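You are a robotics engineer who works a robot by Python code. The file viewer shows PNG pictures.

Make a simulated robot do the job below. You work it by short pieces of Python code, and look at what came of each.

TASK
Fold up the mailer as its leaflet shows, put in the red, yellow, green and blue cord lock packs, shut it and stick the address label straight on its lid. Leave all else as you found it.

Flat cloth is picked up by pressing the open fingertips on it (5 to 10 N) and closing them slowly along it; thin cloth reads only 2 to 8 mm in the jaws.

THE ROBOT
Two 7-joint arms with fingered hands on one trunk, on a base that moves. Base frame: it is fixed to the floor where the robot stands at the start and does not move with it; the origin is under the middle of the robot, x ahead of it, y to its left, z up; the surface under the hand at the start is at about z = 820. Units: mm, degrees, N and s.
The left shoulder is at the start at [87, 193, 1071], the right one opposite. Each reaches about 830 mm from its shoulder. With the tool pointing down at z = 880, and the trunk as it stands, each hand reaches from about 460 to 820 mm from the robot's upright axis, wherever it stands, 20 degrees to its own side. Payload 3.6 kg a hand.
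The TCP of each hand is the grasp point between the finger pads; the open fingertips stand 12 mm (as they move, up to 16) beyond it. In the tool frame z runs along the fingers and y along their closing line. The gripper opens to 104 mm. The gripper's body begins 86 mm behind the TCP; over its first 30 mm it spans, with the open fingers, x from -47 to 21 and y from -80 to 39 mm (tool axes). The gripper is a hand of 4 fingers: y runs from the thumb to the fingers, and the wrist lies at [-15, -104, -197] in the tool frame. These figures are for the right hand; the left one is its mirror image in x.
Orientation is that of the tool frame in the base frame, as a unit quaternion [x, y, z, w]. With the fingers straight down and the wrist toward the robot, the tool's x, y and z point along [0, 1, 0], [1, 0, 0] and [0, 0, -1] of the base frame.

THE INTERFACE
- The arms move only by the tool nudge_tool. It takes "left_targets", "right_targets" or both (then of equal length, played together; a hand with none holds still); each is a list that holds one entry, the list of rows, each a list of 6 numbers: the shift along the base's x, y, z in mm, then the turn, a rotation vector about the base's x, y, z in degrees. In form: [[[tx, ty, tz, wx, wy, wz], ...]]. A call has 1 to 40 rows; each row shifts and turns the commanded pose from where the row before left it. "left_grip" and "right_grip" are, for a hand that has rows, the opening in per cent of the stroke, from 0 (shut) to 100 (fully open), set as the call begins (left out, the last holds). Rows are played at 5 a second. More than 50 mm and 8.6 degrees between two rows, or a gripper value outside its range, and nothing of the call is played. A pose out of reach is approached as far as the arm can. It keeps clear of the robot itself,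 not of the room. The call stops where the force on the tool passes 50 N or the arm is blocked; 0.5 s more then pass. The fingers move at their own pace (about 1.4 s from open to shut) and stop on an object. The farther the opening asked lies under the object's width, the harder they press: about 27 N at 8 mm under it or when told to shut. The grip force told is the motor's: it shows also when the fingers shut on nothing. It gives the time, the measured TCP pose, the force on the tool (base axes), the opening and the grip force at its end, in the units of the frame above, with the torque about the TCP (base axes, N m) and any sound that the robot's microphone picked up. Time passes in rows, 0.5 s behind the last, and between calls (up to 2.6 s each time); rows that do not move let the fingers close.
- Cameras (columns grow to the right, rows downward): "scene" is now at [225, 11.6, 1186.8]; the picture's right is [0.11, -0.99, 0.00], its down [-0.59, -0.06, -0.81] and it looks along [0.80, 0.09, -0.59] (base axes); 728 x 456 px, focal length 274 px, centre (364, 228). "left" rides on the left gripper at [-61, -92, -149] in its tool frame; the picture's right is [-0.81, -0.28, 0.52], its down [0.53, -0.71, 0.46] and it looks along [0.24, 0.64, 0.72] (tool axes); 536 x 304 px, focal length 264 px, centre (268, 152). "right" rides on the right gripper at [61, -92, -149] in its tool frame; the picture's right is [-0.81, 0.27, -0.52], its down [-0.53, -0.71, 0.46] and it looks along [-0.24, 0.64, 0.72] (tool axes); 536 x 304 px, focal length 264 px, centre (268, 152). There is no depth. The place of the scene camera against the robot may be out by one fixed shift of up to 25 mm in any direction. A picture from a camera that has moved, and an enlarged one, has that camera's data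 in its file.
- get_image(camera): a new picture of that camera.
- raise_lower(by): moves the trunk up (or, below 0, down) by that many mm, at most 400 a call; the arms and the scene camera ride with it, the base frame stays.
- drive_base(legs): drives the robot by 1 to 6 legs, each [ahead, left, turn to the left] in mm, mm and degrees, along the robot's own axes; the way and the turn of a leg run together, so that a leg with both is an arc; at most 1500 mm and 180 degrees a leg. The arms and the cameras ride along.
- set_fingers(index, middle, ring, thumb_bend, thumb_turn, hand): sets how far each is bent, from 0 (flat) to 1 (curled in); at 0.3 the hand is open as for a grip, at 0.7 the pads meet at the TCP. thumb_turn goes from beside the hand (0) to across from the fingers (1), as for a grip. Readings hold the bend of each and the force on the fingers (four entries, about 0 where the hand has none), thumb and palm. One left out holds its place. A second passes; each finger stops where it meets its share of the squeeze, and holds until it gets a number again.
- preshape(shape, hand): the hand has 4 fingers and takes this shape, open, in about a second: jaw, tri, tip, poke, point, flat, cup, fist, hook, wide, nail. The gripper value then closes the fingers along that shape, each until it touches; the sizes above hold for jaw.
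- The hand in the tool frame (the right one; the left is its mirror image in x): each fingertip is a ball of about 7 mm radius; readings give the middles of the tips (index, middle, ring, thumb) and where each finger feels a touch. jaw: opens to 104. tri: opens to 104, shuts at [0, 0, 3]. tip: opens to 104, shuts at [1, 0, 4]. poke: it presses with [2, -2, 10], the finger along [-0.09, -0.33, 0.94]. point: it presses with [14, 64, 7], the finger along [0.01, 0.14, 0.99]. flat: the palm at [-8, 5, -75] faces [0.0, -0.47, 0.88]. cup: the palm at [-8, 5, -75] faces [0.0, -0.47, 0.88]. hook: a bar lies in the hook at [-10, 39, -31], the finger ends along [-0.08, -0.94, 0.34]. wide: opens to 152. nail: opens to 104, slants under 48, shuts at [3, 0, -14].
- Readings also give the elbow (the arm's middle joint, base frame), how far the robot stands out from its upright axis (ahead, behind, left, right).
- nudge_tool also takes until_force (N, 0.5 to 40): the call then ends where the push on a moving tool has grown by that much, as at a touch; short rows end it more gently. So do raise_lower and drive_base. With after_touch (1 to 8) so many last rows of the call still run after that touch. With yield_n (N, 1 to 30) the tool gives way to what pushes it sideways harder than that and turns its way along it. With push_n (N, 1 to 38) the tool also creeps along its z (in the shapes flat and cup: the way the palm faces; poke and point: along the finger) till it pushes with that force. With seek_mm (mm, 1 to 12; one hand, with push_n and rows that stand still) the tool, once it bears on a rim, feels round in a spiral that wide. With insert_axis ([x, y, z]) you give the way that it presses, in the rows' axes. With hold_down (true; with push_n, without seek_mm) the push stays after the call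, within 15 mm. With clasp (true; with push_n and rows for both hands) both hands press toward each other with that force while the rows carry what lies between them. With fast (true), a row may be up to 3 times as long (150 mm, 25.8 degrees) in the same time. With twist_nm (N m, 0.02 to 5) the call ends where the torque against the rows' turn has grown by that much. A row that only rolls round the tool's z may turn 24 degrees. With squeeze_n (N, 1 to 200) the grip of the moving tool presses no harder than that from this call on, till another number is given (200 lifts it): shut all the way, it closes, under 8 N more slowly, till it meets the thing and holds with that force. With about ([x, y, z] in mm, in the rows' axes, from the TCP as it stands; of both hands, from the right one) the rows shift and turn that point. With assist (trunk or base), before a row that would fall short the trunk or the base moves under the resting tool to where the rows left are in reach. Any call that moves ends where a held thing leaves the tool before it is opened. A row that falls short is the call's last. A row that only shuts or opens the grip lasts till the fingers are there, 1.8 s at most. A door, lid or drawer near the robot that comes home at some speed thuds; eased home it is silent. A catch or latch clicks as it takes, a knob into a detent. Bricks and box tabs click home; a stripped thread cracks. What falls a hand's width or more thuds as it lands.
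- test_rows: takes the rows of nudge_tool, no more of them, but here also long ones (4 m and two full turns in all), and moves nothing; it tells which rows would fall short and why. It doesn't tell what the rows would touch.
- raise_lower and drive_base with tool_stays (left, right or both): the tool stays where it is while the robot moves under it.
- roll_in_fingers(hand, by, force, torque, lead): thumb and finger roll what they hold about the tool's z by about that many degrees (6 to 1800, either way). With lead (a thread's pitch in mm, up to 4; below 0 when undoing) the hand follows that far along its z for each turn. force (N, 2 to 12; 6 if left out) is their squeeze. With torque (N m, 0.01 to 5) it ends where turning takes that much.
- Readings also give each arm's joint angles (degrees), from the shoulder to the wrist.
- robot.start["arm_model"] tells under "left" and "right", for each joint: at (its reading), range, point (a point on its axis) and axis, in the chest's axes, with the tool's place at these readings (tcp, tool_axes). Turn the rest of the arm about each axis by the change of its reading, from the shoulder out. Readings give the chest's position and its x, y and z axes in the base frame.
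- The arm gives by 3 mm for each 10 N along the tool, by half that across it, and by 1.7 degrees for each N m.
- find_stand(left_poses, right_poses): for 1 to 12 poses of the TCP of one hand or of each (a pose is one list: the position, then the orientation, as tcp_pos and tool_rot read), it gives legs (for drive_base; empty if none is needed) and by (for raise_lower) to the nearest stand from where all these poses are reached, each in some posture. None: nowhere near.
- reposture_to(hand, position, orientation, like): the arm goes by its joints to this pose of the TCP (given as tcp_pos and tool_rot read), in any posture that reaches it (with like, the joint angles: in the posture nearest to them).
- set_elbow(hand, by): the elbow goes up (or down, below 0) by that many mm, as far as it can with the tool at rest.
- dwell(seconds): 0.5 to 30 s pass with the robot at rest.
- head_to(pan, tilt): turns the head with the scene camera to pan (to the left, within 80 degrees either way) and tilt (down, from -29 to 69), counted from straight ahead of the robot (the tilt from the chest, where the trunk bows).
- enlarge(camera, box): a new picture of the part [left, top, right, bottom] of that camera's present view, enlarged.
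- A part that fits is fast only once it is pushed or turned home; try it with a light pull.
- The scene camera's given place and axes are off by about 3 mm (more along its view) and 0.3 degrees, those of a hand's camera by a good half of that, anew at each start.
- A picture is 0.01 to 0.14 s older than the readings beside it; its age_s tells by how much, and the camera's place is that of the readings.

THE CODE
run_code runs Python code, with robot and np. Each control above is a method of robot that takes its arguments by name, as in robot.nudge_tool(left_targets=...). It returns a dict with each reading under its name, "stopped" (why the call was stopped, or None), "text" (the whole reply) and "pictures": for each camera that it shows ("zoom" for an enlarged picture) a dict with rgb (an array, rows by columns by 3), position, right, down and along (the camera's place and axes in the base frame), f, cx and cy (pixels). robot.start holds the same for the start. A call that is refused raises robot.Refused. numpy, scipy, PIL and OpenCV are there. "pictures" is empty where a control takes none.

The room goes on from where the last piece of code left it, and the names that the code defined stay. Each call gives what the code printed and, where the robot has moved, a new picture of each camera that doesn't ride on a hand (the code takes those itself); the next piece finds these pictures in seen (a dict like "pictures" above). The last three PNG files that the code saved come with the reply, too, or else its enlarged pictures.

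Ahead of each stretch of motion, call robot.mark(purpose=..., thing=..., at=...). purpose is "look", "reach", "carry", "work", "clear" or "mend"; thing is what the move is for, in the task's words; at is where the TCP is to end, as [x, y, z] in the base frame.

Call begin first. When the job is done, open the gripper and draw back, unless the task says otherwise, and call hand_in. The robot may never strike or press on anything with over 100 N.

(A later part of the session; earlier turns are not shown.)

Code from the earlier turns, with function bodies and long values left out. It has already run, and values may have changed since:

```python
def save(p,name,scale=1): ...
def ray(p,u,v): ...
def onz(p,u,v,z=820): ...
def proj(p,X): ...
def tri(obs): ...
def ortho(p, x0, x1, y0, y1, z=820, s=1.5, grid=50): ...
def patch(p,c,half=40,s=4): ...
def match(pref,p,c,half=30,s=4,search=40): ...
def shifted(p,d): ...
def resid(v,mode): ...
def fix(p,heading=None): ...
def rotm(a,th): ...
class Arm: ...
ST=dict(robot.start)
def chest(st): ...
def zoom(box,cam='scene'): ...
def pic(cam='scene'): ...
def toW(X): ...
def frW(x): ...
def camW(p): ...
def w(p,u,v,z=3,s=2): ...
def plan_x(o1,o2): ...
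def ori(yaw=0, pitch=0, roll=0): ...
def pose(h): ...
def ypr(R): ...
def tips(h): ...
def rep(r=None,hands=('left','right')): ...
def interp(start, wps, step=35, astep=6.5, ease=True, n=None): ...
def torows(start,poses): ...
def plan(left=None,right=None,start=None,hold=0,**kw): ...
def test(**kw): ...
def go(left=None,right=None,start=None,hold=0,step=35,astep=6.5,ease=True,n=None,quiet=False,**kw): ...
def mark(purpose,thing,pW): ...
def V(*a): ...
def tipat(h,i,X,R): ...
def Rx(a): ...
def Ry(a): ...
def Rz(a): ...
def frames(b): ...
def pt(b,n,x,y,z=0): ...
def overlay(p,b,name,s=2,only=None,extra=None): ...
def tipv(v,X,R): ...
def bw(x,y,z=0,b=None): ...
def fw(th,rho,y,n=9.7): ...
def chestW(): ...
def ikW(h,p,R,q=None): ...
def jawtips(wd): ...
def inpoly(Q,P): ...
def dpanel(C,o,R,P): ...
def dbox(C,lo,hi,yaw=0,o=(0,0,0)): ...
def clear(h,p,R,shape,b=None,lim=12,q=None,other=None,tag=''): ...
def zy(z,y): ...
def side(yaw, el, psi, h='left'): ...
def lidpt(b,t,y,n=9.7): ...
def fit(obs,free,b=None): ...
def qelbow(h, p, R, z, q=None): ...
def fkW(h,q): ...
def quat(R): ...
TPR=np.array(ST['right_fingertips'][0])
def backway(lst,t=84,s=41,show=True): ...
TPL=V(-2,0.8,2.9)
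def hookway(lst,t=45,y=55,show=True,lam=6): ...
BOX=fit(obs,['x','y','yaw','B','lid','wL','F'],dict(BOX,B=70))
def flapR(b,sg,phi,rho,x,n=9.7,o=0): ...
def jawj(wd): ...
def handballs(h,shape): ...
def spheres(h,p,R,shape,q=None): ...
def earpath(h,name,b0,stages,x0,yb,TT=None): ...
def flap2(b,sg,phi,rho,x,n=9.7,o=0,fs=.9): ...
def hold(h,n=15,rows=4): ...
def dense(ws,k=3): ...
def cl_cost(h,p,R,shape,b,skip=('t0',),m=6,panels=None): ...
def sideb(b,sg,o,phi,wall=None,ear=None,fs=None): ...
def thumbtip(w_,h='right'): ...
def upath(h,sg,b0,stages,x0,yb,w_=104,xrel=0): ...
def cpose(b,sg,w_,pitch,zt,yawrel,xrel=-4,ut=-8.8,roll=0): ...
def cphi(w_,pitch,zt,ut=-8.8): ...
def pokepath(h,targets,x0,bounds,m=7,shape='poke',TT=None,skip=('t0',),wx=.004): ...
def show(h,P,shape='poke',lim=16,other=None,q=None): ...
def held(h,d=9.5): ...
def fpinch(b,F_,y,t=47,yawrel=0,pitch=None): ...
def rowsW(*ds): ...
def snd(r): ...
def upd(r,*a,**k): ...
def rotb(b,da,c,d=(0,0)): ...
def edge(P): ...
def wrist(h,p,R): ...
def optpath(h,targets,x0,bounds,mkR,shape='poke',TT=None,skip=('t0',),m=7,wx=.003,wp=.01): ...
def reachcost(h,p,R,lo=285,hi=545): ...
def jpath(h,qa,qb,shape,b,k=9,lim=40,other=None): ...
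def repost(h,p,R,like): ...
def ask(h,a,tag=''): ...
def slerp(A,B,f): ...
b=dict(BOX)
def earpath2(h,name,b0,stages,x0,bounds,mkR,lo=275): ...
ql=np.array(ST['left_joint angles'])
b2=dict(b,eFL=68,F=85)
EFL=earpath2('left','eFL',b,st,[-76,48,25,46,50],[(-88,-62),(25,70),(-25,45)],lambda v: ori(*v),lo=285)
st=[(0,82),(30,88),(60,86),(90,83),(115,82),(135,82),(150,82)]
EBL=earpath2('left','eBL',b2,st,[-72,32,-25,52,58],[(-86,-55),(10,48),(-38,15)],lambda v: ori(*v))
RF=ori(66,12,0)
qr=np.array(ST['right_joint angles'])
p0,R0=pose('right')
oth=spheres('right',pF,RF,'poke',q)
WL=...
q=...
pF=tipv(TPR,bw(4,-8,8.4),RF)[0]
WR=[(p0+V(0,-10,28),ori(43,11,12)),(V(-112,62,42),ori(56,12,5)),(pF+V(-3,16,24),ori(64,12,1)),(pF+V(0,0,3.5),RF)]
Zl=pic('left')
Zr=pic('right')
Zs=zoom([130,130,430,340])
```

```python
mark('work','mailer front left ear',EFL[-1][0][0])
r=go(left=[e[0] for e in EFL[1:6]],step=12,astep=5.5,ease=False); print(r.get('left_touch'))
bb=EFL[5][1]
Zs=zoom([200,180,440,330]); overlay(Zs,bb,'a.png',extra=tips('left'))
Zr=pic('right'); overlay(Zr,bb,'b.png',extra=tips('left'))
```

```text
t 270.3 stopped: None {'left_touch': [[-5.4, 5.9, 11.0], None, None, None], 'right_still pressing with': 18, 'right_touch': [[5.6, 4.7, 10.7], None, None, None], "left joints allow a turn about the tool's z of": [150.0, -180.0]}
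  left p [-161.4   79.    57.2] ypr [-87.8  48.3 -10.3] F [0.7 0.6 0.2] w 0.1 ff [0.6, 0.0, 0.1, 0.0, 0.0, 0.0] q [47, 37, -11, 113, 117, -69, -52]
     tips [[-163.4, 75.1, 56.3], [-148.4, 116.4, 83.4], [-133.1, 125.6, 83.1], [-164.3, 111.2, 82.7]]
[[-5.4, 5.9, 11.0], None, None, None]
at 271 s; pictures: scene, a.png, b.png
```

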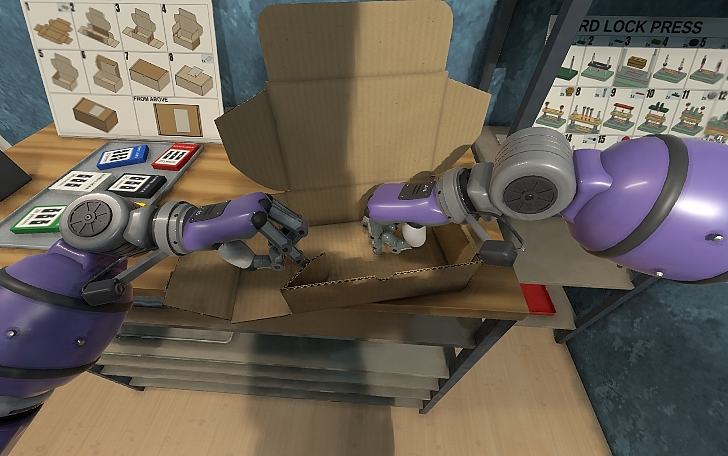

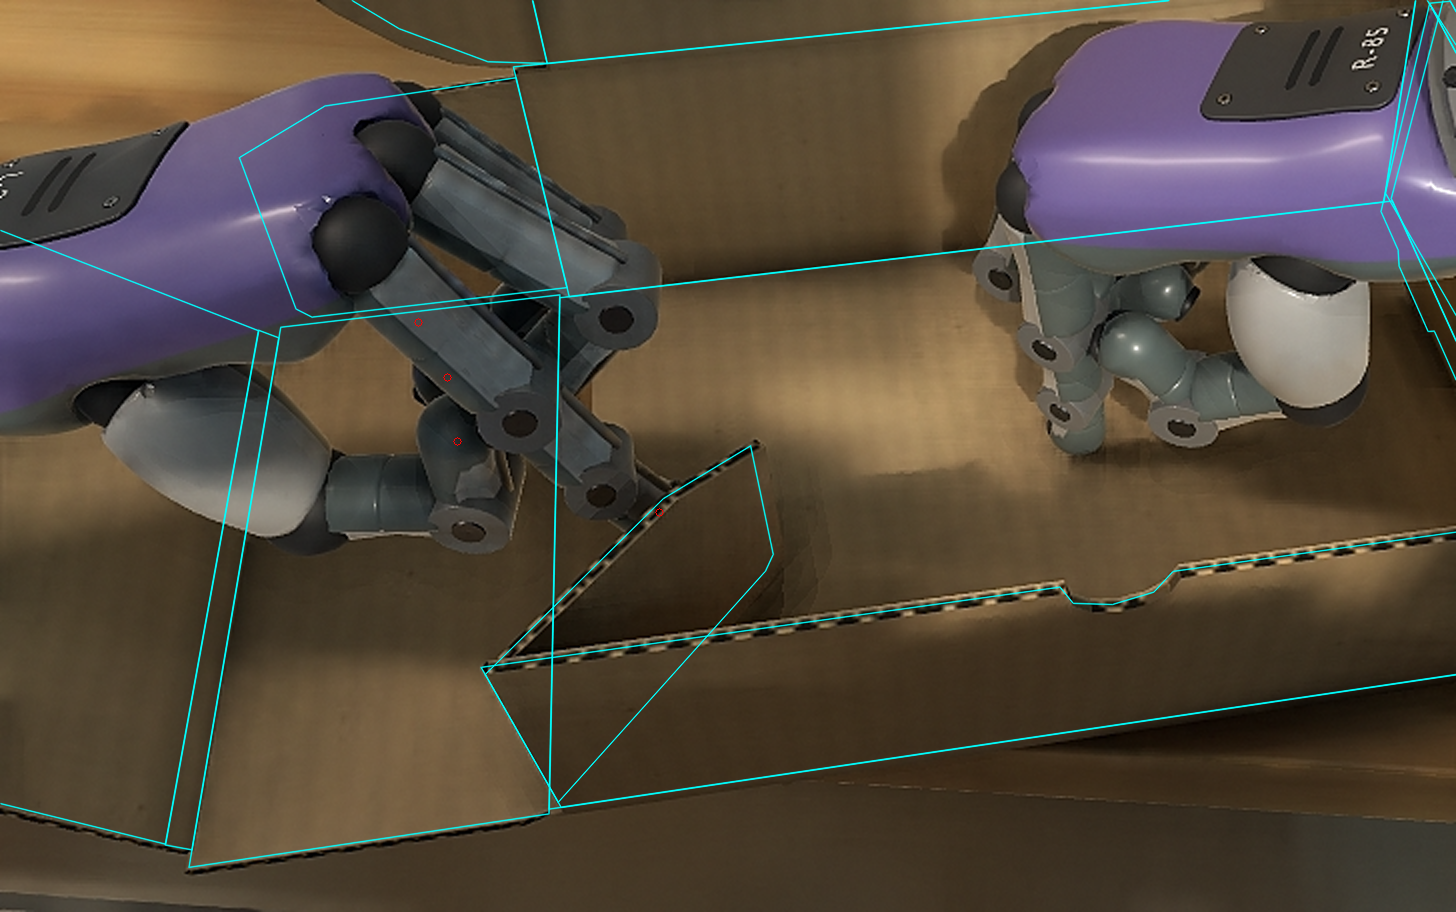

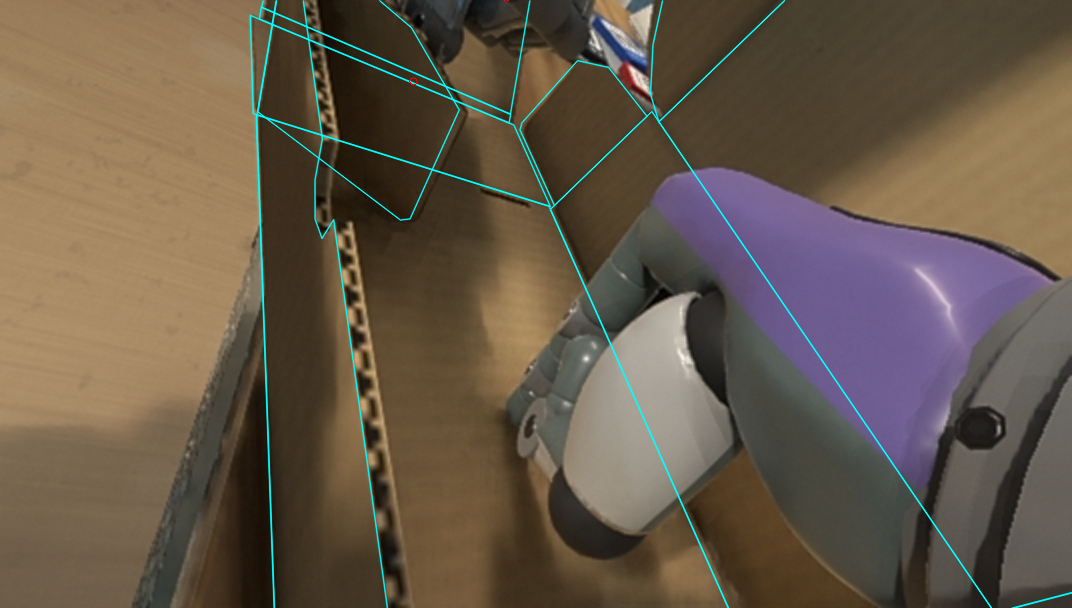

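```python
r=go(left=[EFL[6][0]],n=4,ease=False,until_force=3.5); print(r.get('left_touch'))
bb=dict(EFL[6][1],F=84)
Zs=zoom([200,180,440,330]); overlay(Zs,bb,'a.png',extra=tips('left'))
```

```text
t 272.6 stopped: None {'left_touch': [[-4.7, 5.6, 12.6], None, None, None], 'right_still pressing with': 18, 'right_touch': [[5.5, 5.4, 10.7], None, None, None], "left joints allow a turn about the tool's z of": [150.0, -180.0]}
  left p [-168.5   66.9   53.1] ypr [-88.4  45.3 -18.8] F [-0.6  1.7  0.2] w 0.1 ff [0.7, 0.0, 0.0, 0.0, 0.0, 0.1] q [49, 38, -15, 113, 115, -68, -43]
     tips [[-170.4, 63.3, 53.0], [-150.7, 102.7, 78.7], [-135.4, 111.6, 76.5], [-166.7, 97.9, 80.1]]
[[-4.7, 5.6, 12.6], None, None, None]
at 273 s; pictures: scene, a.png
```

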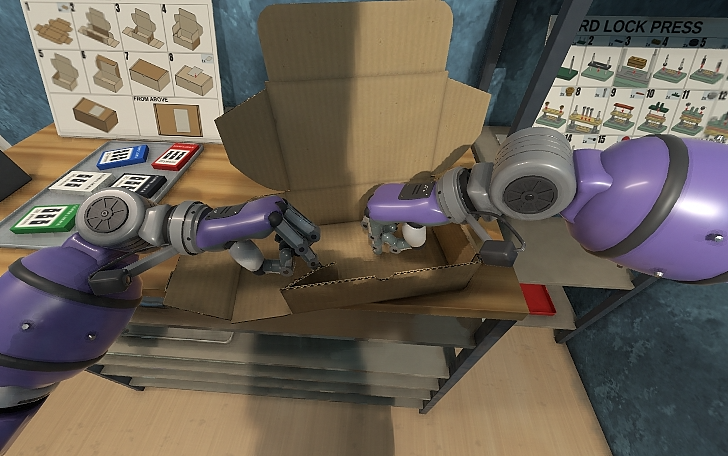

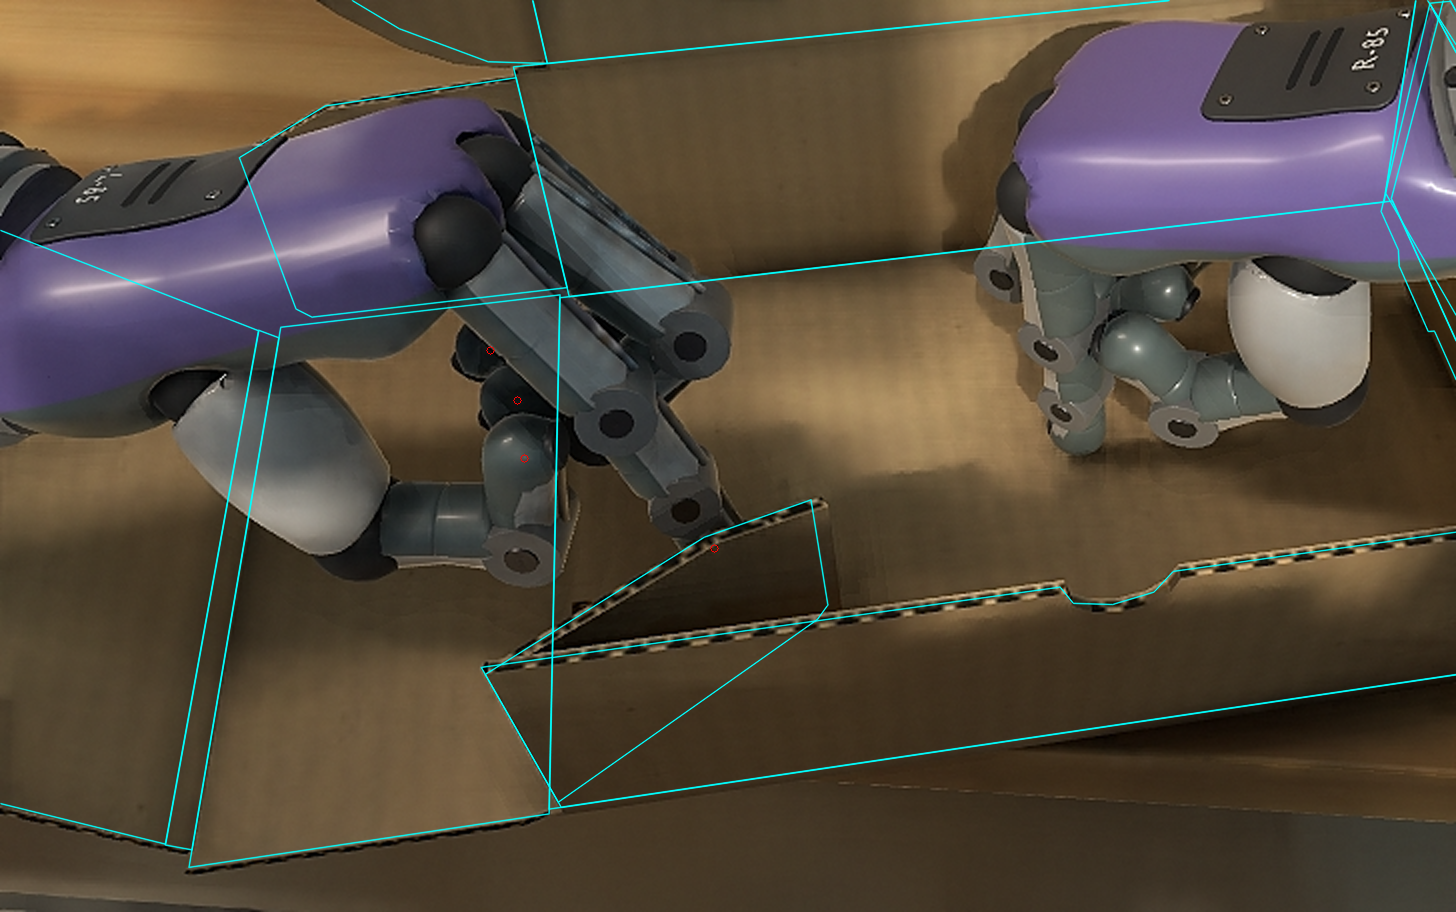

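```python
x5=EFL[6][2]
E7=earpath2('left','eFL',b,[(150,84),(163,84)],list(x5),[(-92,-62),(25,70),(-35,45)],lambda v: ori(*v),lo=285)
show('left',E7,q=ql)
b2=dict(b,eFL=82,F=84.5)
st=[(0,82),(30,88),(60,86),(90,83),(115,82),(135,82),(150,82),(163,82)]
EBL=earpath2('left','eBL',b2,st,[-72,32,-25,52,58],[(-86,-52),(10,50),(-38,25)],lambda v: ori(*v))
show('left',EBL,q=ql,lim=14)
```

```text
[-88.  45. -19.  46.  50.][-170.   66.   51.] l p [-168, 68, 51] q [51, 43, -20, 113, 120, -63, -45]  t0/eFL:-1 f0/eFL:6 flange/iL:7 wrist/iL:8
[-89.  41. -25.  46.  50.][-179.   58.   50.] l p [-176, 61, 50] q [56, 43, -25, 113, 118, -65, -37]  t0/eFL:-1 f0/eFL:7 wrist/iL:7 th/eFL:12 t0/F:16
[-78.  19. -38.  46.  51.][-45. 175.  46.] l p [-42, 177, 47] q [90, 38, -40, 63, 118, -95, -38]  t0/eBL:-1 f0/eBL:5 th/eBL:7
[-74.  26. -38.  46.  50.][-75. 167.  48.] l p [-72, 170, 48] q [76, 47, -33, 82, 123, -81, -33]  t0/eBL:-1 f0/eBL:6 th/iL:11
[-71.  37. -38.  46.  50.][-92. 150.  50.] l p [-90, 153, 50] q [61, 52, -25, 96, 127, -63, -33]  t0/eBL:-1 f0/eBL:6 th/iL:11 f1/wL:12
[-53.  39. -35.  45.  55.][-102.  124.   53.] l p [-101, 128, 53] q [46, 61, -23, 119, 116, -30, -20]  t0/eBL:0 f0/eBL:6 flange/iL:7 f1/wL:7
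[-52.  41. -28.  39.  62.][-103.   97.   49.] l p [-102, 100, 49] q [50, 62, -31, 124, 101, -20, -13]  t0/eBL:0 f0/eBL:4 f1/eBL:6 th/eFL:7 flange/iL:7 f2/wL:7 palm/wL:7 f2/eBL:10 t3/eFL:14
[-53.  47.  -7.  45.  52.][-84.  87.  52.] l p [-84, 90, 53] q [51, 60, -34, 125, 86, -13, -21]  t0/eBL:0 f0/eBL:6 flange/iL:7 wrist/iL:8 palm/wL:9 f2/wL:12 th/eFL:13 f1/eBL:13
[-54.  46.  -1.  46.  50.][-72.  80.  51.] l p [-72, 84, 53] q [55, 57, -36, 124, 81, -16, -21]  t0/eBL:0 f0/eBL:6 wrist/iL:7 f2/lid:8 palm/wL:8 f2/wL:9 f1/eBL:10 f2/eBL:10
[-52.  45.   8.  46.  51.][-62.  75.  50.] l p [-62, 78, 52] q [54, 53, -33, 126, 60, -22, -11]  t0/eBL:-1 f2/lid:7 wrist/iL:7 f0/eBL:8 f1/eBL:10 f2/eBL:10 f2/wL:13
at 273 s; pictures: none, as the robot has not moved
```

```python
R0_=EBL[0][0][1]; p0_=EBL[0][0][0]
WB=[EFL[6][0],EFL[5][0],EFL[4][0],EFL[3][0],tipv(TPL,pt(dict(b2,eFL=70),'eFL',-47,53,-9),ori(-85,44,18)),(V(-135,170,78),ori(-83,36,0)),(V(-88,212,88),ori(-80,26,-20)),(V(-45,218,72),ori(-78,20,-34)),(p0_+V(8,20,10),R0_),(p0_+V(6,0,0),R0_)]
q=ql
for a in dense(WB[4:],2): q=clear('left',*a,'poke',b2,lim=18,q=q)
test(left=[E7[1][0]]+WB+[e[0] for e in EBL[1:]],step=45,astep=8)
r=go(left=[E7[1][0]],n=3,ease=False); print(r.get('left_touch'))
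Zs=zoom([200,180,440,330]); overlay(Zs,E7[1][1],'a.png',extra=tips('left'))
```

```text
l p [-150, 153, 66] q [42, 48, -1, 117, 118, -69, -66]  th/iL:17
 l p [-135, 170, 78] q [50, 51, -5, 112, 119, -72, -56]  
 l p [-112, 191, 83] q [62, 52, -13, 102, 120, -78, -48]  f2/wL:17
 l p [-88, 212, 88] q [74, 51, -21, 90, 119, -87, -41]  
 l p [-66, 215, 80] q [81, 46, -26, 79, 118, -93, -39]  
 l p [-45, 218, 72] q [89, 41, -31, 65, 116, -99, -39]  
 l p [-40, 208, 64] q [90, 39, -33, 62, 115, -100, -39]  t0/eBL:8
 l p [-34, 197, 57] q [91, 36, -34, 58, 114, -100, -39]  t0/eBL:8 f0/eBL:18
 l p [-35, 187, 52] q [90, 36, -34, 60, 114, -99, -38]  t0/eBL:6 f0/eBL:13
 l p [-36, 177, 47] q [89, 35, -35, 61, 113, -98, -38]  t0/eBL:5 th/eBL:11 f0/eBL:11
every row is in reach
left fingertips at the last pose, as now bent (base frame): [[375.0, -506.0, 870.0], [362.0, -468.0, 903.0], [372.0, -454.0, 908.0], [352.0, -480.0, 897.0]]
t 273.6 stopped: None {'left_touch': [[-4.8, 4.3, 11.2], None, None, None], 'right_still pressing with': 18, 'right_touch': [[5.1, 4.5, 11.4], None, None, None], "left joints allow a turn about the tool's z of": [150.0, -180.0]}
  left p [-174.6   61.7   49.4] ypr [-88.6  40.7 -25.4] F [ 0.5  0.2 -0.3] w 0.1 ff [0.7, 0.0, 0.1, 0.1, 0.0, 0.0] q [53, 38, -19, 112, 114, -70, -35]
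     tips [[-176.9, 58.8, 48.6], [-152.6, 95.1, 75.1], [-137.4, 103.7, 71.8], [-168.5, 90.7, 78.1]]
[[-4.8, 4.3, 11.2], None, None, None]
at 274 s; pictures: scene, a.png
```

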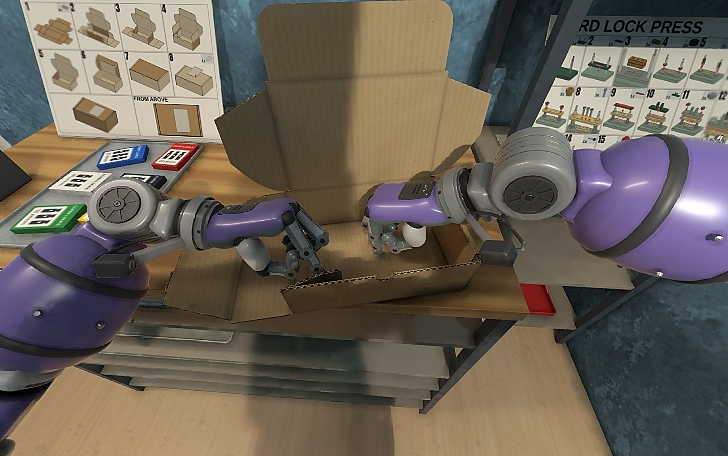

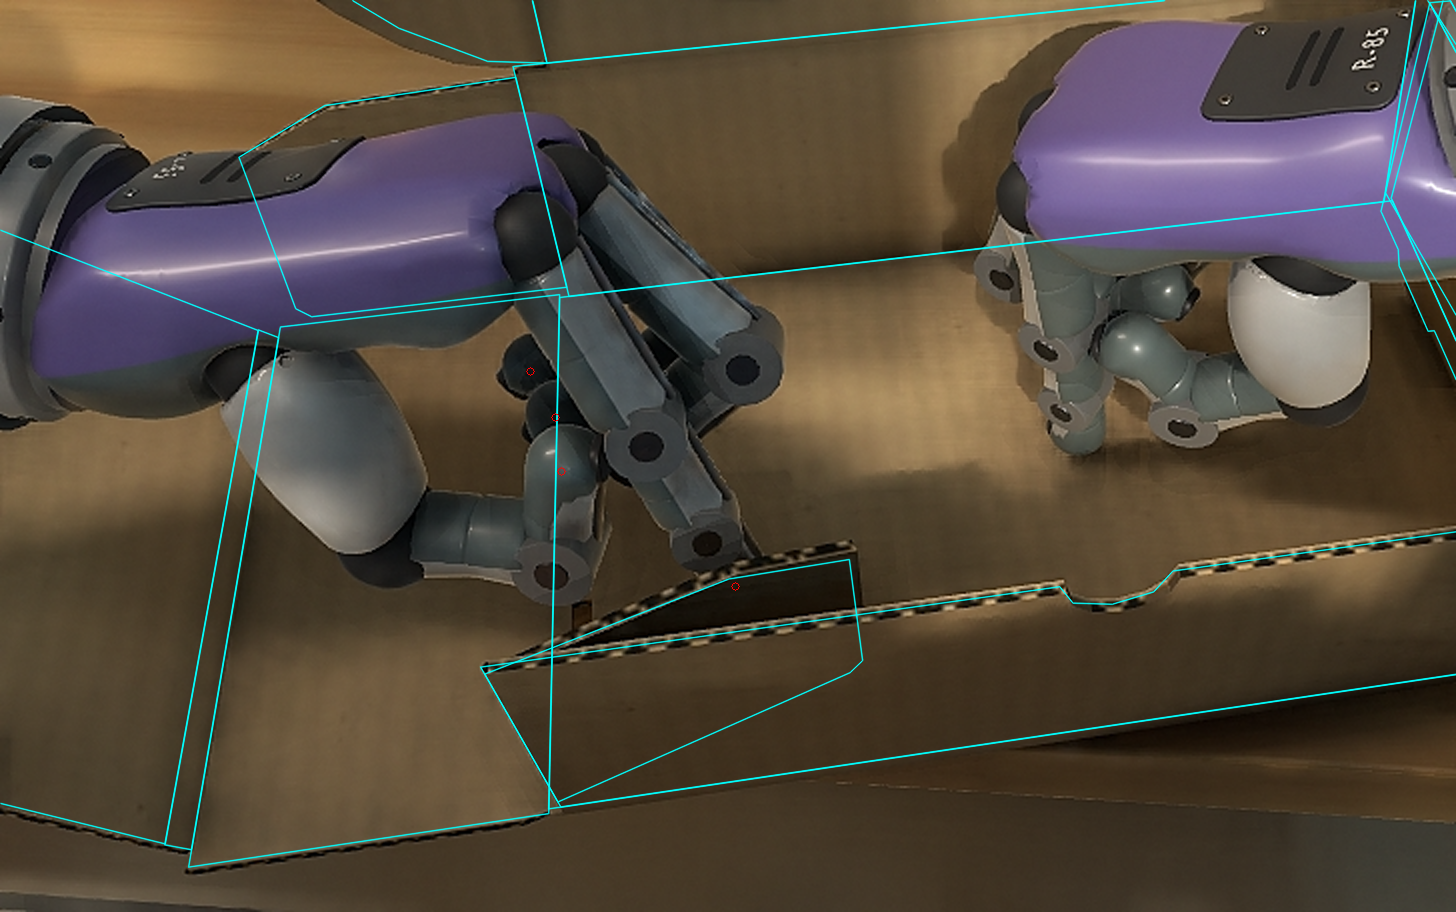

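```python
mark('reach','mailer back left ear',WB[-1][0])
r=go(left=WB,step=24,astep=7)
Zs=zoom([170,150,440,330]); overlay(Zs,b2,'a.png',extra=tips('left'))
Zl=pic('left'); overlay(Zl,b2,'c.png',extra=tips('left'))
```

```text
t 278.4 stopped: None {'right_still pressing with': 18, 'right_touch': [[4.6, 5.8, 11.4], None, None, None], "left joints allow a turn about the tool's z of": [30.0, -180.0]}
  left p [-37.1 176.9  48.2] ypr [-78.   18.6 -38.1] F [ 0.2 -0.4 -0.1] w 0.1 ff [0.0, 0.0, 0.0, 0.0, 0.0, 0.0] q [88, 34, -30, 61, 110, -100, -37]
     tips [[-40.4, 175.3, 47.2], [-7.5, 201.5, 76.1], [6.9, 211.0, 71.6], [-22.4, 196.1, 81.5]]
at 278 s; pictures: scene, a.png, c.png
```

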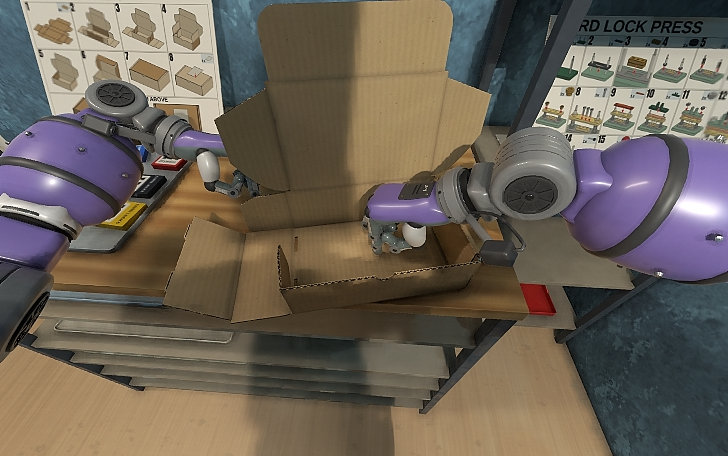

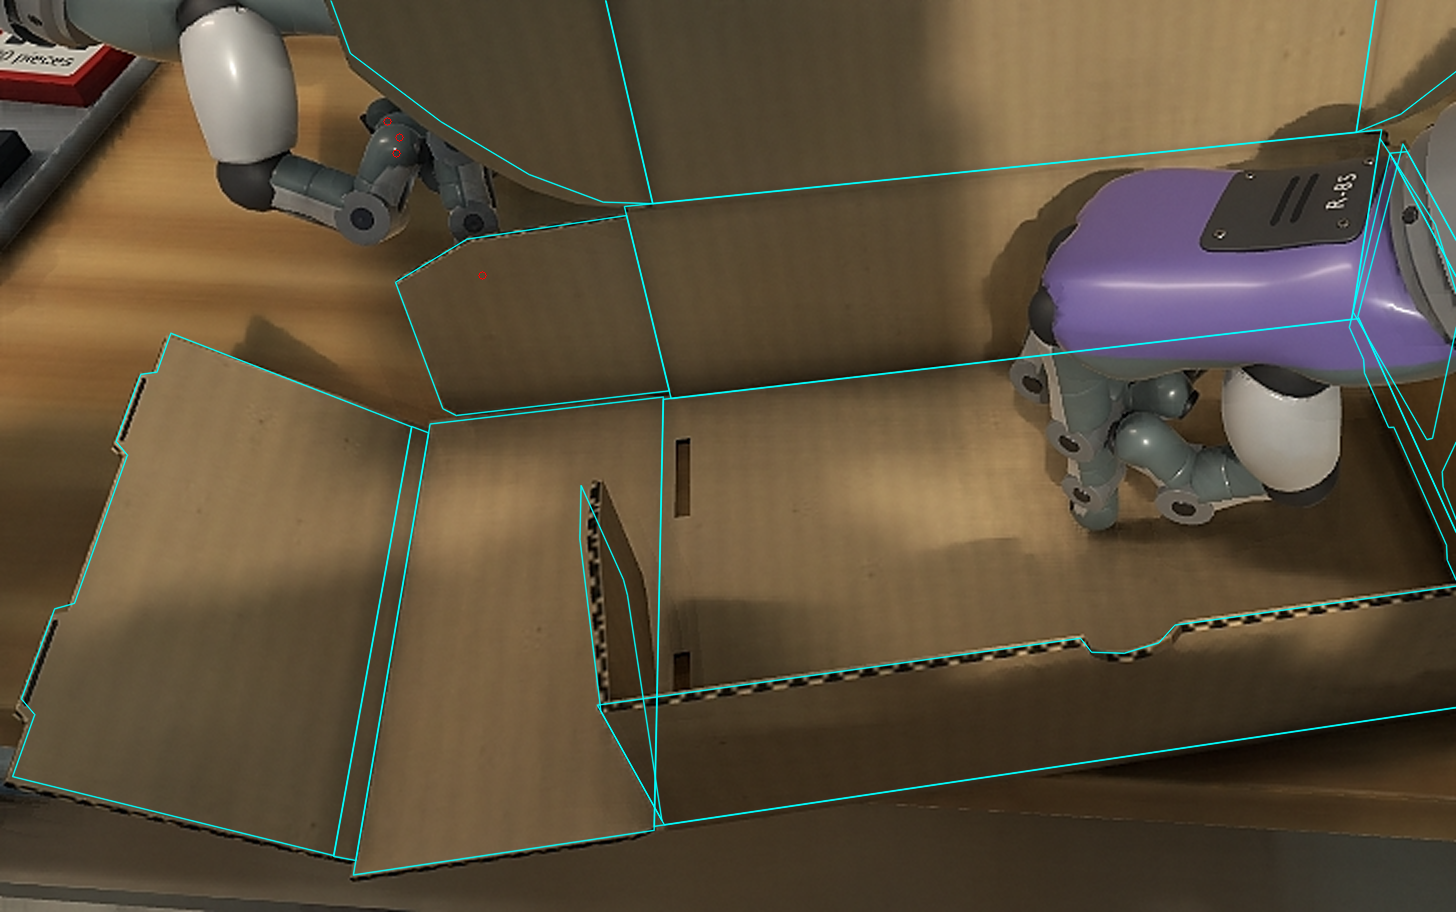

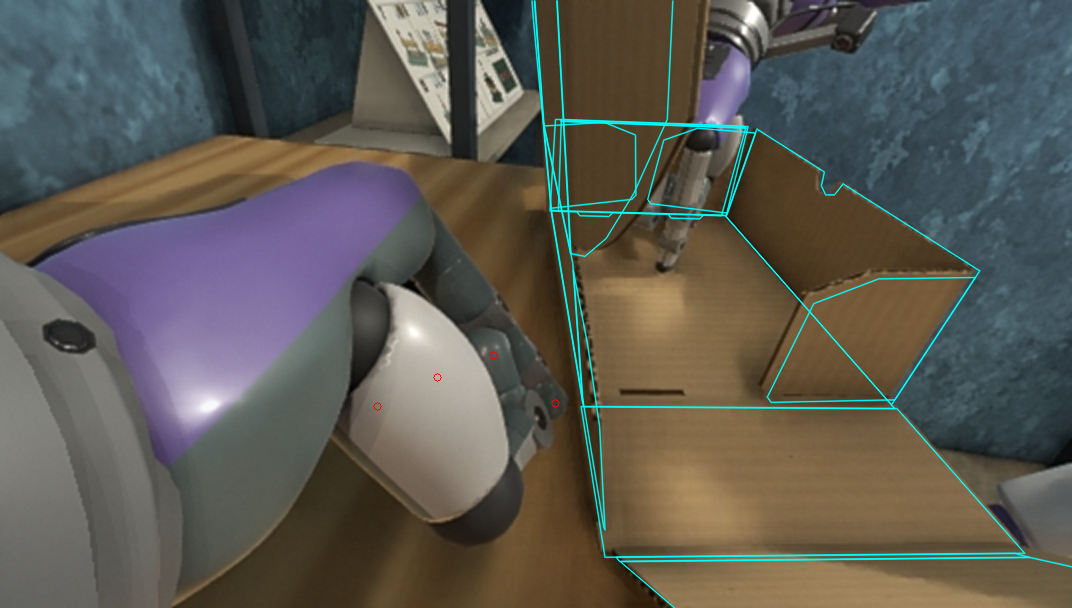

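```python
b2.update(eFL=86,wL=26); BOX.update(eFL=86,wL=26,F=84.5)
EBL=earpath2('left','eBL',b2,st,[-76,24,-34,47,52],[(-86,-56),(10,50),(-38,25)],lambda v: ori(*v))
show('left',EBL,q=np.array(ST['left_joint angles']),lim=14)
test(left=[e[0] for e in EBL[1:]],step=20,astep=8)
```

```text
[-79.  20. -38.  46.  50.][-45. 175.  46.] l p [-42, 177, 47] q [87, 34, -30, 63, 111, -99, -37]  t0/eBL:-1 f0/eBL:5 th/eBL:7
[-76.  27. -38.  46.  50.][-75. 167.  48.] l p [-72, 170, 48] q [73, 40, -23, 81, 116, -88, -31]  t0/eBL:-1 f0/eBL:6 th/iL:11
[-72.  37. -38.  46.  50.][-92. 150.  50.] l p [-90, 153, 50] q [57, 43, -14, 95, 118, -72, -29]  t0/eBL:-1 f0/eBL:6 th/iL:11 f1/wL:14
[-56.  38. -34.  42.  59.][-107.  123.   51.] l p [-106, 127, 51] q [42, 49, -10, 117, 105, -47, -16]  t0/eBL:0 f0/eBL:5 flange/iL:6 f1/wL:7 palm/wL:11 f0/wL:12 f1/eBL:13
[-56.  47.  -9.  45.  55.][-96. 101.  54.] l p [-96, 104, 55] q [37, 44, -9, 124, 93, -36, -33]  t0/eBL:0 f0/eBL:6 flange/iL:7 palm/wL:7 f2/wL:9 th/eFL:14
[-56.  48.  -1.  46.  52.][-83.  87.  53.] l p [-83, 91, 54] q [40, 42, -13, 124, 87, -35, -36]  t0/eBL:0 f0/eBL:7 palm/wL:7 flange/iL:8 wrist/iL:10 f1/eBL:14
[-56.  46.   2.  46.  51.][-72.  80.  51.] l p [-72, 83, 53] q [44, 42, -16, 123, 82, -36, -34]  t0/eBL:0 f0/eBL:7 palm/wL:7 wrist/iL:8 f1/eBL:10 f2/lid:11 f2/eBL:11 f2/wL:13
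[-56.  45.   9.  46.  51.][-62.  74.  50.] l p [-62, 78, 52] q [46, 41, -19, 123, 76, -36, -36]  t0/eBL:-1 f2/lid:7 f0/eBL:8 wrist/iL:8 f1/eBL:10 f2/eBL:10 palm/wL:11 f2/wL:12 f2/B:13 t2/wL:13
every row is in reach
left fingertips at the last pose, as now bent (base frame): [[374.0, -505.0, 868.0], [363.0, -468.0, 902.0], [374.0, -455.0, 908.0], [353.0, -479.0, 896.0]]
at 278 s; pictures: scene
```

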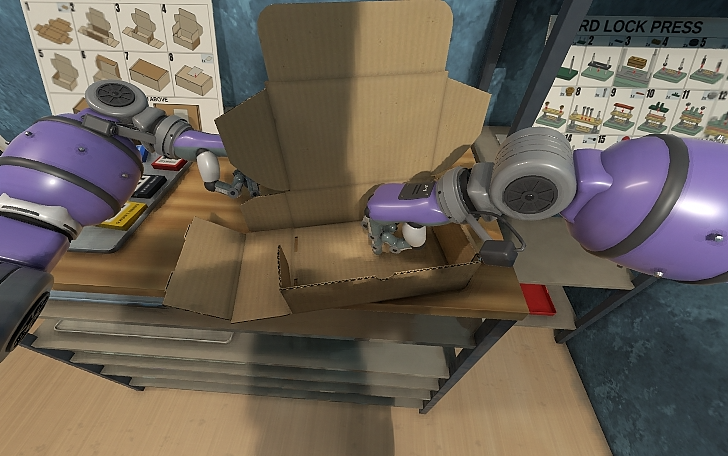

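```python
mark('work','mailer back left ear',EBL[-1][0][0])
r=go(left=[e[0] for e in EBL[1:]],step=12,astep=5.5,ease=False); print(r.get('left_touch'))
bb=EBL[-1][1]
Zs=zoom([170,150,440,330]); overlay(Zs,bb,'a.png',extra=tips('left'))
Zr=pic('right'); overlay(Zr,bb,'b.png',extra=tips('left'))
```

```text
t 282.4 stopped: None {'left_touch': [[3.3, 3.5, 10.2], None, [36.8, 25.0, -31.3], None], 'right_still pressing with': 18, 'right_touch': [[3.4, 7.1, 10.5], None, None, None], "left joints allow a turn about the tool's z of": [270.0, -90.0]}
  left p [-61.2  77.8  51. ] ypr [-56.2  45.    9.2] F [-1.8  1.  -0.2] w 0.1 ff [0.7, 0.0, 0.9, 0.0, 0.0, 0.0] q [47, 42, -19, 123, 78, -35, -36]
     tips [[-61.0, 74.5, 49.3], [-76.9, 109.6, 82.6], [-69.4, 124.8, 88.0], [-86.9, 97.7, 76.3]]
[[3.3, 3.5, 10.2], None, [36.8, 25.0, -31.3], None]
at 282 s; pictures: scene, a.png, b.png
```

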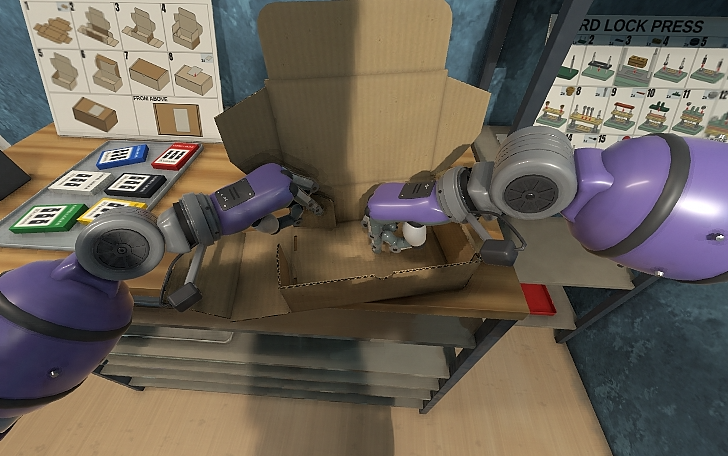

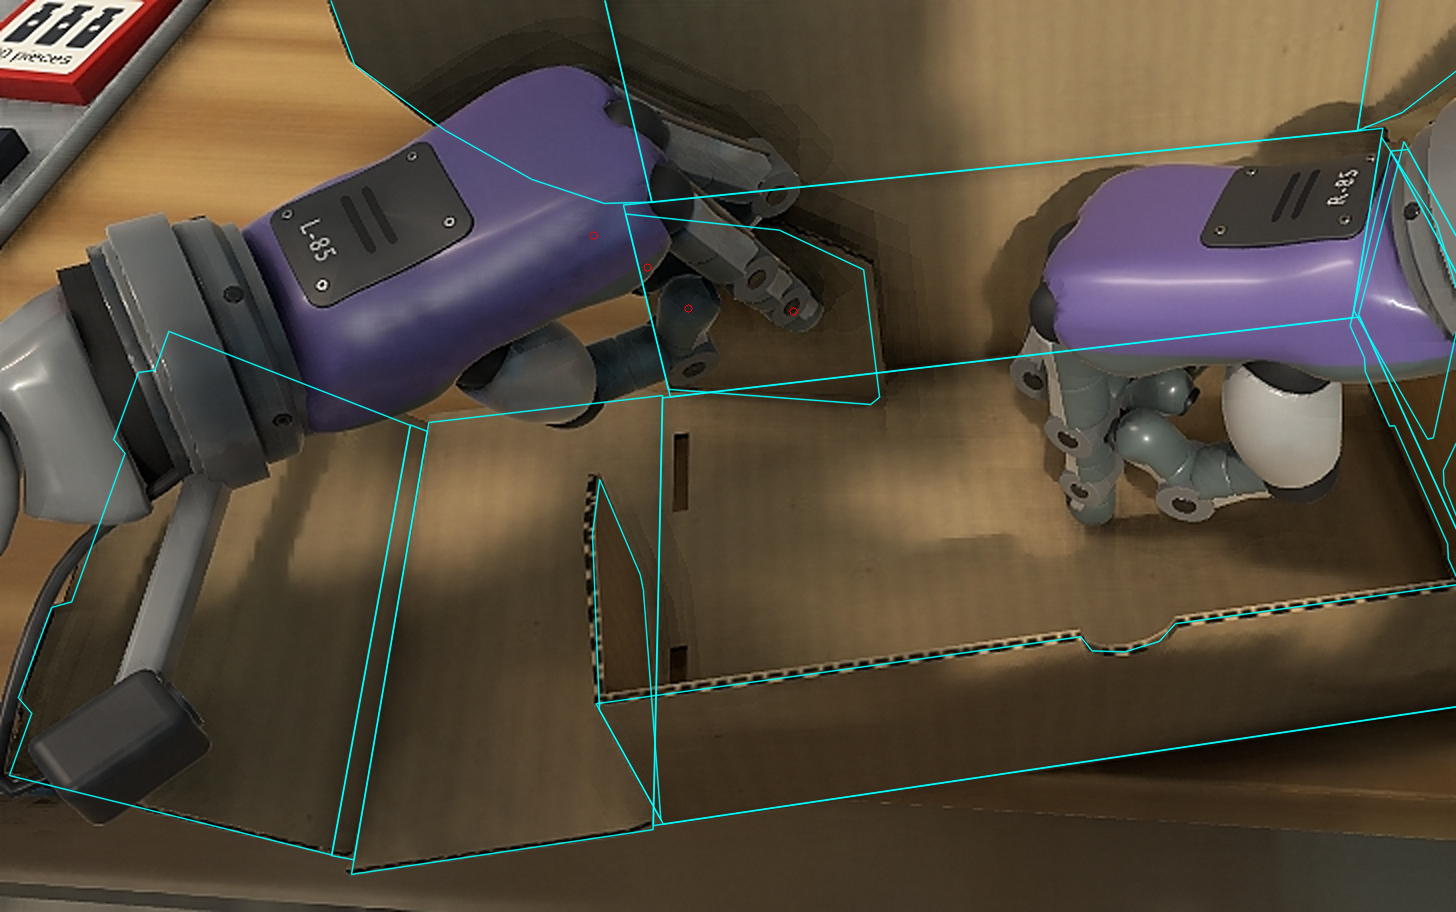

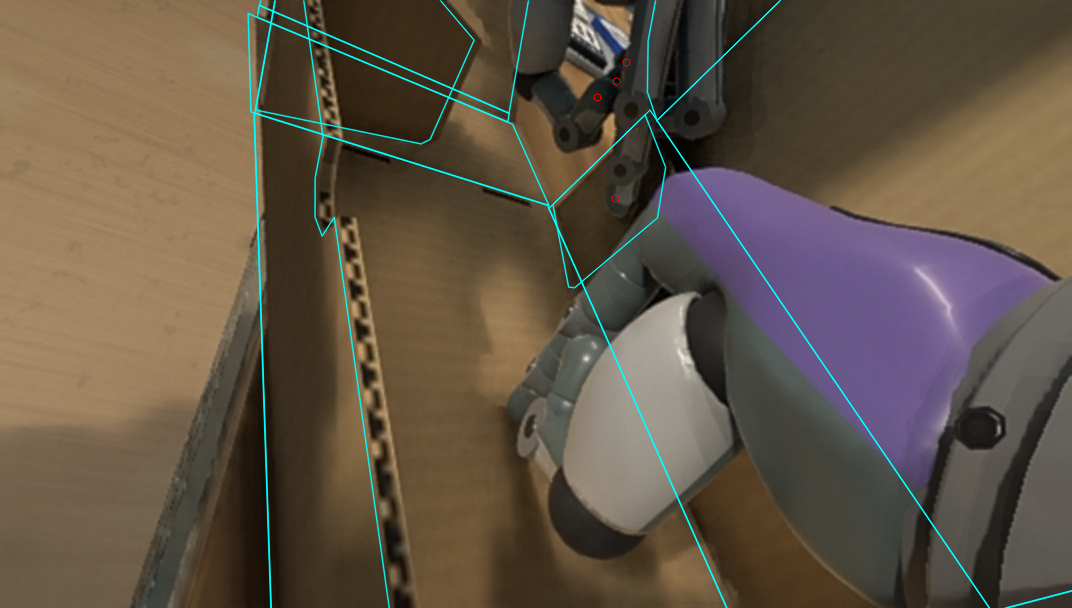

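```python
BOX.update(eBL=87); b=dict(BOX); TH0=V(0,-59,2.2)
tg=[]
for o,phi,rho,x in[(0,47,68,-58),(10,47,66,-58),(25,47,64,-52),(45,47,61,-40),(68,47,59,-25),(90,47,56,-14)]:
    bb=sideb(b,1,o,phi,ear=88); tg.append((pt(bb,'oL',x,rho,-8.8),bb))
UL=optpath('left',tg,[-68,68,0],[(-80,-50),(55,82),(-15,15)],lambda v: ori(*v),shape=104,TT=TH0,skip=('t3',),m=8)
ql=np.array(ST['left_joint angles']); oth=spheres('right',*pose('right'),'poke',np.array(ST['right_joint angles']))
show('left',UL,shape=104,q=ql,other=oth,lim=20)
CS=[(104,72,56,78,-7),(50,70,57,79,-7.5),(50,42,58,81,-7.5),(50,25,59,84,-7.5),(50,9,55,87,-7.5),(34,8,41,88,-7.8),(19,7,29,89,-7.8)]
q=None
for w_,pi_,zt,yr,ut in CS:
    phi,rho=cphi(w_,pi_,zt); phi=max(phi,46); bb=sideb(b,1,90,min(phi,180),ear=90)
    q=clear('left',*cpose(b,1,w_,pi_,zt,yr,-14,ut),w_,bb,lim=14,q=ql if q is None else q,other=oth,tag='phi %d rho %d'%(phi,rho))
    clear('right',*pose('right'),'poke',bb,lim=14,q=np.array(ST['right_joint angles']))
```

```text
[-76.  82.   5.][-195.  172.   -7.] l p [-199, 165, 51] q [21, 28, 9, 106, 148, -77, -97]  t3/oL:-1 t3/sL:-1 t3/iL:1 th/sL:2 th/iL:2 th/oL:6 t3/table:10 palm/iL:11 flange/table:14 wrist/table:14 th/table:16
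[-76.  82.   5.][-195.  171.    4.] l p [-199, 164, 63] q [21, 29, 9, 108, 148, -76, -96]  t3/oL:-1 t3/sL:0 th/sL:4 th/iL:4 t3/iL:4 th/oL:5 t3/table:10 palm/iL:14 wrist/table:14 th/table:16 flange/table:18
[-74.  82.   3.][-189.  167.   20.] l p [-190, 161, 79] q [21, 29, 10, 111, 148, -71, -93]  t3/oL:-1 t3/sL:3 th/sL:6 th/oL:7 th/iL:8 t3/iL:8 f1/iL:14 wrist/table:14 t3/table:15 f0/iL:16 f2/iL:18
[-73.  79.   2.][-175.  157.   38.] l p [-174, 147, 96] q [23, 31, 8, 115, 145, -63, -89]  t3/oL:-1 t3/sL:8 th/oL:9 th/sL:10 f0/iL:10 f1/iL:11 t3/iL:13 th/iL:14 wrist/table:14 t1/iL:15 f2/iL:17 t0/iL:17 t2/iL:18
[-72.  76.   2.][-157.  140.   53.] l p [-155, 128, 111] q [27, 33, 4, 118, 141, -56, -84]  t3/oL:-2 t3/sL:12 t0/iL:12 th/oL:15 th/sL:16 t1/iL:16 t3/iL:17 t2/iL:19 wrist/table:19
[-71.  74.   1.][-143.  120.   57.] l p [-140, 107, 115] q [31, 34, 0, 119, 137, -50, -82]  t3/oL:-2 t3/eFL:-1 t3/sL:14 th/oL:18 th/eFL:19 t3/eBL:19 t3/iL:20
phi 46 rho 92 l p [-137, 104, 113] q [31, 32, 1, 120, 131, -49, -76]  t3/oL:-3 t3/eFL:-1
 r p [-105, -20, 12] q [102, 53, -77, 121, 76, -44, 0]  t0/base:1 t0/table:2
phi 46 rho 38 l p [-140, 111, 88] q [29, 32, 1, 118, 132, -53, -79]  t3/oL:-3 t3/eFL:0 t0/iL:7 t1/iL:9
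 r p [-105, -20, 12] q [102, 53, -77, 121, 76, -44, 0]  t0/base:1 t0/table:2
phi 68 rho 39 l p [-136, 98, 81] q [48, 56, -17, 126, 112, -42, -47]  t0/iL:-4 t3/oL:-3 t1/iL:-3 t3/eFL:0 t2/iL:2 t3/sL:13 f0/iL:14
 r p [-105, -20, 12] q [102, 53, -77, 121, 76, -44, 0]  t0/base:1 t0/table:2
phi 91 rho 43 l p [-136, 92, 75] q [69, 57, -32, 126, 98, -54, -28]  t3/oL:-3 t1/iL:-1 t0/iL:-1 t3/eFL:0 t2/iL:2 th/oL:11 t3/sL:12 th/sL:14
 r p [-105, -20, 12] q [102, 53, -77, 121, 76, -44, 0]  t0/base:1 t0/table:2
phi 115 rho 50 l p [-137, 89, 62] q [84, 51, -43, 124, 90, -70, -18]  t3/oL:-3 t1/iL:-1 t3/eFL:0 t0/iL:0 t2/iL:2 th/oL:6 th/sL:9 th/eFL:10 t3/sL:10
 r p [-105, -20, 12] q [102, 53, -77, 121, 76, -44, 0]  t0/base:1 t0/table:2
phi 143 rho 44 l p [-139, 96, 47] q [82, 52, -43, 123, 90, -70, -21]  t3/oL:-2 t1/iL:-1 t3/eFL:0 t0/iL:0 t2/iL:1 th/oL:8 th/eFL:10 f1/iL:14
 r p [-105, -20, 12] q [102, 53, -77, 121, 76, -44, 0]  t0/base:1 t0/table:2
phi 167 rho 48 l p [-140, 104, 33] q [81, 53, -44, 123, 90, -70, -24]  t3/oL:-2 t3/eFL:0 t1/iL:0 t2/iL:0 t0/iL:0 th/oL:8 f1/iL:9 f0/iL:9 th/eFL:11 f2/iL:11
 r p [-105, -20, 12] q [102, 53, -77, 121, 76, -44, 0]  t0/base:1 t0/table:2
at 282 s; pictures: none, as the robot has not moved
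```

```python
RU=ori(-71,80,4)
UW=[tipv(TH0,u[3],RU if i<3 else u[0][1]) for i,u in enumerate(UL)]
for a,u in zip(UW,UL): clear('left',*a,104,u[1],lim=22,q=ql)
WA=[EBL[-2][0],EBL[-3][0],EBL[-4][0],tipv(TPL,pt(dict(b,eBL=92),'eBL',45,55,-9),ori(-60,42,-24)),tipv(TPL,pt(dict(b,eBL=76),'eBL',50,56,-9),ori(-62,42,-20)),(V(-135,190,95),ori(-66,52,-10)),(V(-212,255,118),ori(-71,68,3))]
q=ql
for a in dense(WA[3:],2): q=clear('left',*a,'poke',b,lim=18,q=q)
X0=UL[0][3]; n_=Rz(b['yaw'])@V(0,1,0)
WU0=[tipv(TH0,X0+n_*88+V(0,0,38),ori(-71,74,4)),tipv(TH0,X0+n_*52+V(0,0,6),RU),tipv(TH0,X0+n_*20+V(0,0,-6),RU),tipv(TH0,X0+V(0,0,-7),RU)]
for a in [WA[-1]]+dense([WA[-1]]+WU0,2): q=clear('left',*a,104,b,lim=22,q=q)
test(left=WA+WU0+UW,step=45,astep=8)
```

```text
l p [-197, 164, 51] q [17, 27, 11, 110, 146, -72, -97]  t3/sL:-2 t3/oL:-1 th/sL:1 th/iL:1 t3/iL:1 th/oL:5 t3/table:10 palm/iL:12 th/table:17
 l p [-196, 162, 62] q [17, 28, 12, 112, 146, -70, -96]  t3/oL:-1 t3/sL:0 th/sL:3 th/iL:3 th/oL:4 t3/iL:4 t3/table:10 palm/iL:14 th/table:18
 l p [-190, 158, 79] q [19, 28, 12, 114, 145, -68, -93]  t3/oL:-1 t3/sL:3 th/sL:5 th/oL:6 th/iL:7 t3/iL:8 f1/iL:14 t3/table:15 f0/iL:16 f2/iL:19 th/table:22
 l p [-174, 147, 96] q [23, 30, 9, 115, 143, -64, -87]  t3/oL:-1 t3/sL:8 th/oL:9 th/sL:10 f0/iL:10 f1/iL:11 t3/iL:13 th/iL:14 wrist/table:14 t1/iL:15 f2/iL:17 t0/iL:17 t2/iL:18
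 l p [-155, 128, 111] q [27, 31, 6, 118, 139, -57, -82]  t3/oL:-2 t3/sL:12 t0/iL:12 th/oL:15 th/sL:16 t1/iL:16 t3/iL:17 t2/iL:19 wrist/table:19 t3/eFL:20 th/iL:21
 l p [-140, 107, 115] q [31, 31, 2, 119, 134, -52, -79]  t3/oL:-2 t3/eFL:-1 t3/sL:14 th/oL:18 th/eFL:19 t3/eBL:19 t3/iL:20
 l p [-99, 134, 57] q [43, 50, -9, 116, 110, -46, -31]  t0/eBL:3 f1/wL:5 f0/eBL:8 f2/wL:8 flange/iL:13 palm/wL:13
 l p [-98, 141, 59] q [43, 50, -8, 115, 112, -48, -34]  f1/wL:6 t0/eBL:10 f2/wL:11 f0/eBL:15 palm/wL:15
 l p [-117, 166, 77] q [34, 50, 2, 117, 119, -50, -45]  th/iL:16
 l p [-135, 190, 95] q [28, 48, 12, 119, 126, -55, -53]  
 l p [-174, 222, 106] q [19, 41, 25, 118, 136, -65, -66]  
 l p [-212, 255, 118] q [15, 36, 34, 115, 144, -76, -74]  
 l p [-212, 255, 118] q [15, 36, 34, 115, 144, -76, -74]  
 l p [-210, 250, 103] q [16, 33, 31, 113, 144, -78, -78]  
 l p [-208, 245, 88] q [17, 30, 29, 110, 145, -80, -82]  
 l p [-206, 230, 72] q [18, 26, 26, 109, 144, -81, -85]  
 l p [-204, 215, 57] q [19, 23, 23, 106, 143, -83, -88]  t3/table:21
 l p [-202, 199, 51] q [19, 22, 21, 107, 142, -81, -89]  t3/iL:16 t3/sL:17 t3/table:18 t3/oL:21
 l p [-200, 183, 45] q [19, 20, 19, 108, 140, -80, -90]  t3/sL:9 t3/oL:10 t3/iL:11 t3/table:14 th/iL:20 th/sL:22 th/table:22
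 l p [-198, 173, 44] q [19, 19, 18, 108, 139, -79, -91]  t3/oL:5 t3/sL:6 t3/iL:10 t3/table:12 th/sL:13 th/iL:13 th/oL:16 palm/iL:16 th/table:20
 l p [-197, 164, 44] q [19, 19, 17, 109, 138, -78, -91]  t3/oL:5 t3/sL:5 th/sL:6 th/iL:6 th/oL:7 t3/iL:8 palm/iL:8 t3/table:10 th/table:17
every row is in reach
left fingertips at the last pose, as now bent (base frame): [[301.0, -465.0, 934.0], [303.0, -415.0, 943.0], [317.0, -404.0, 943.0], [289.0, -423.0, 942.0]]
at 282 s; pictures: scene
```

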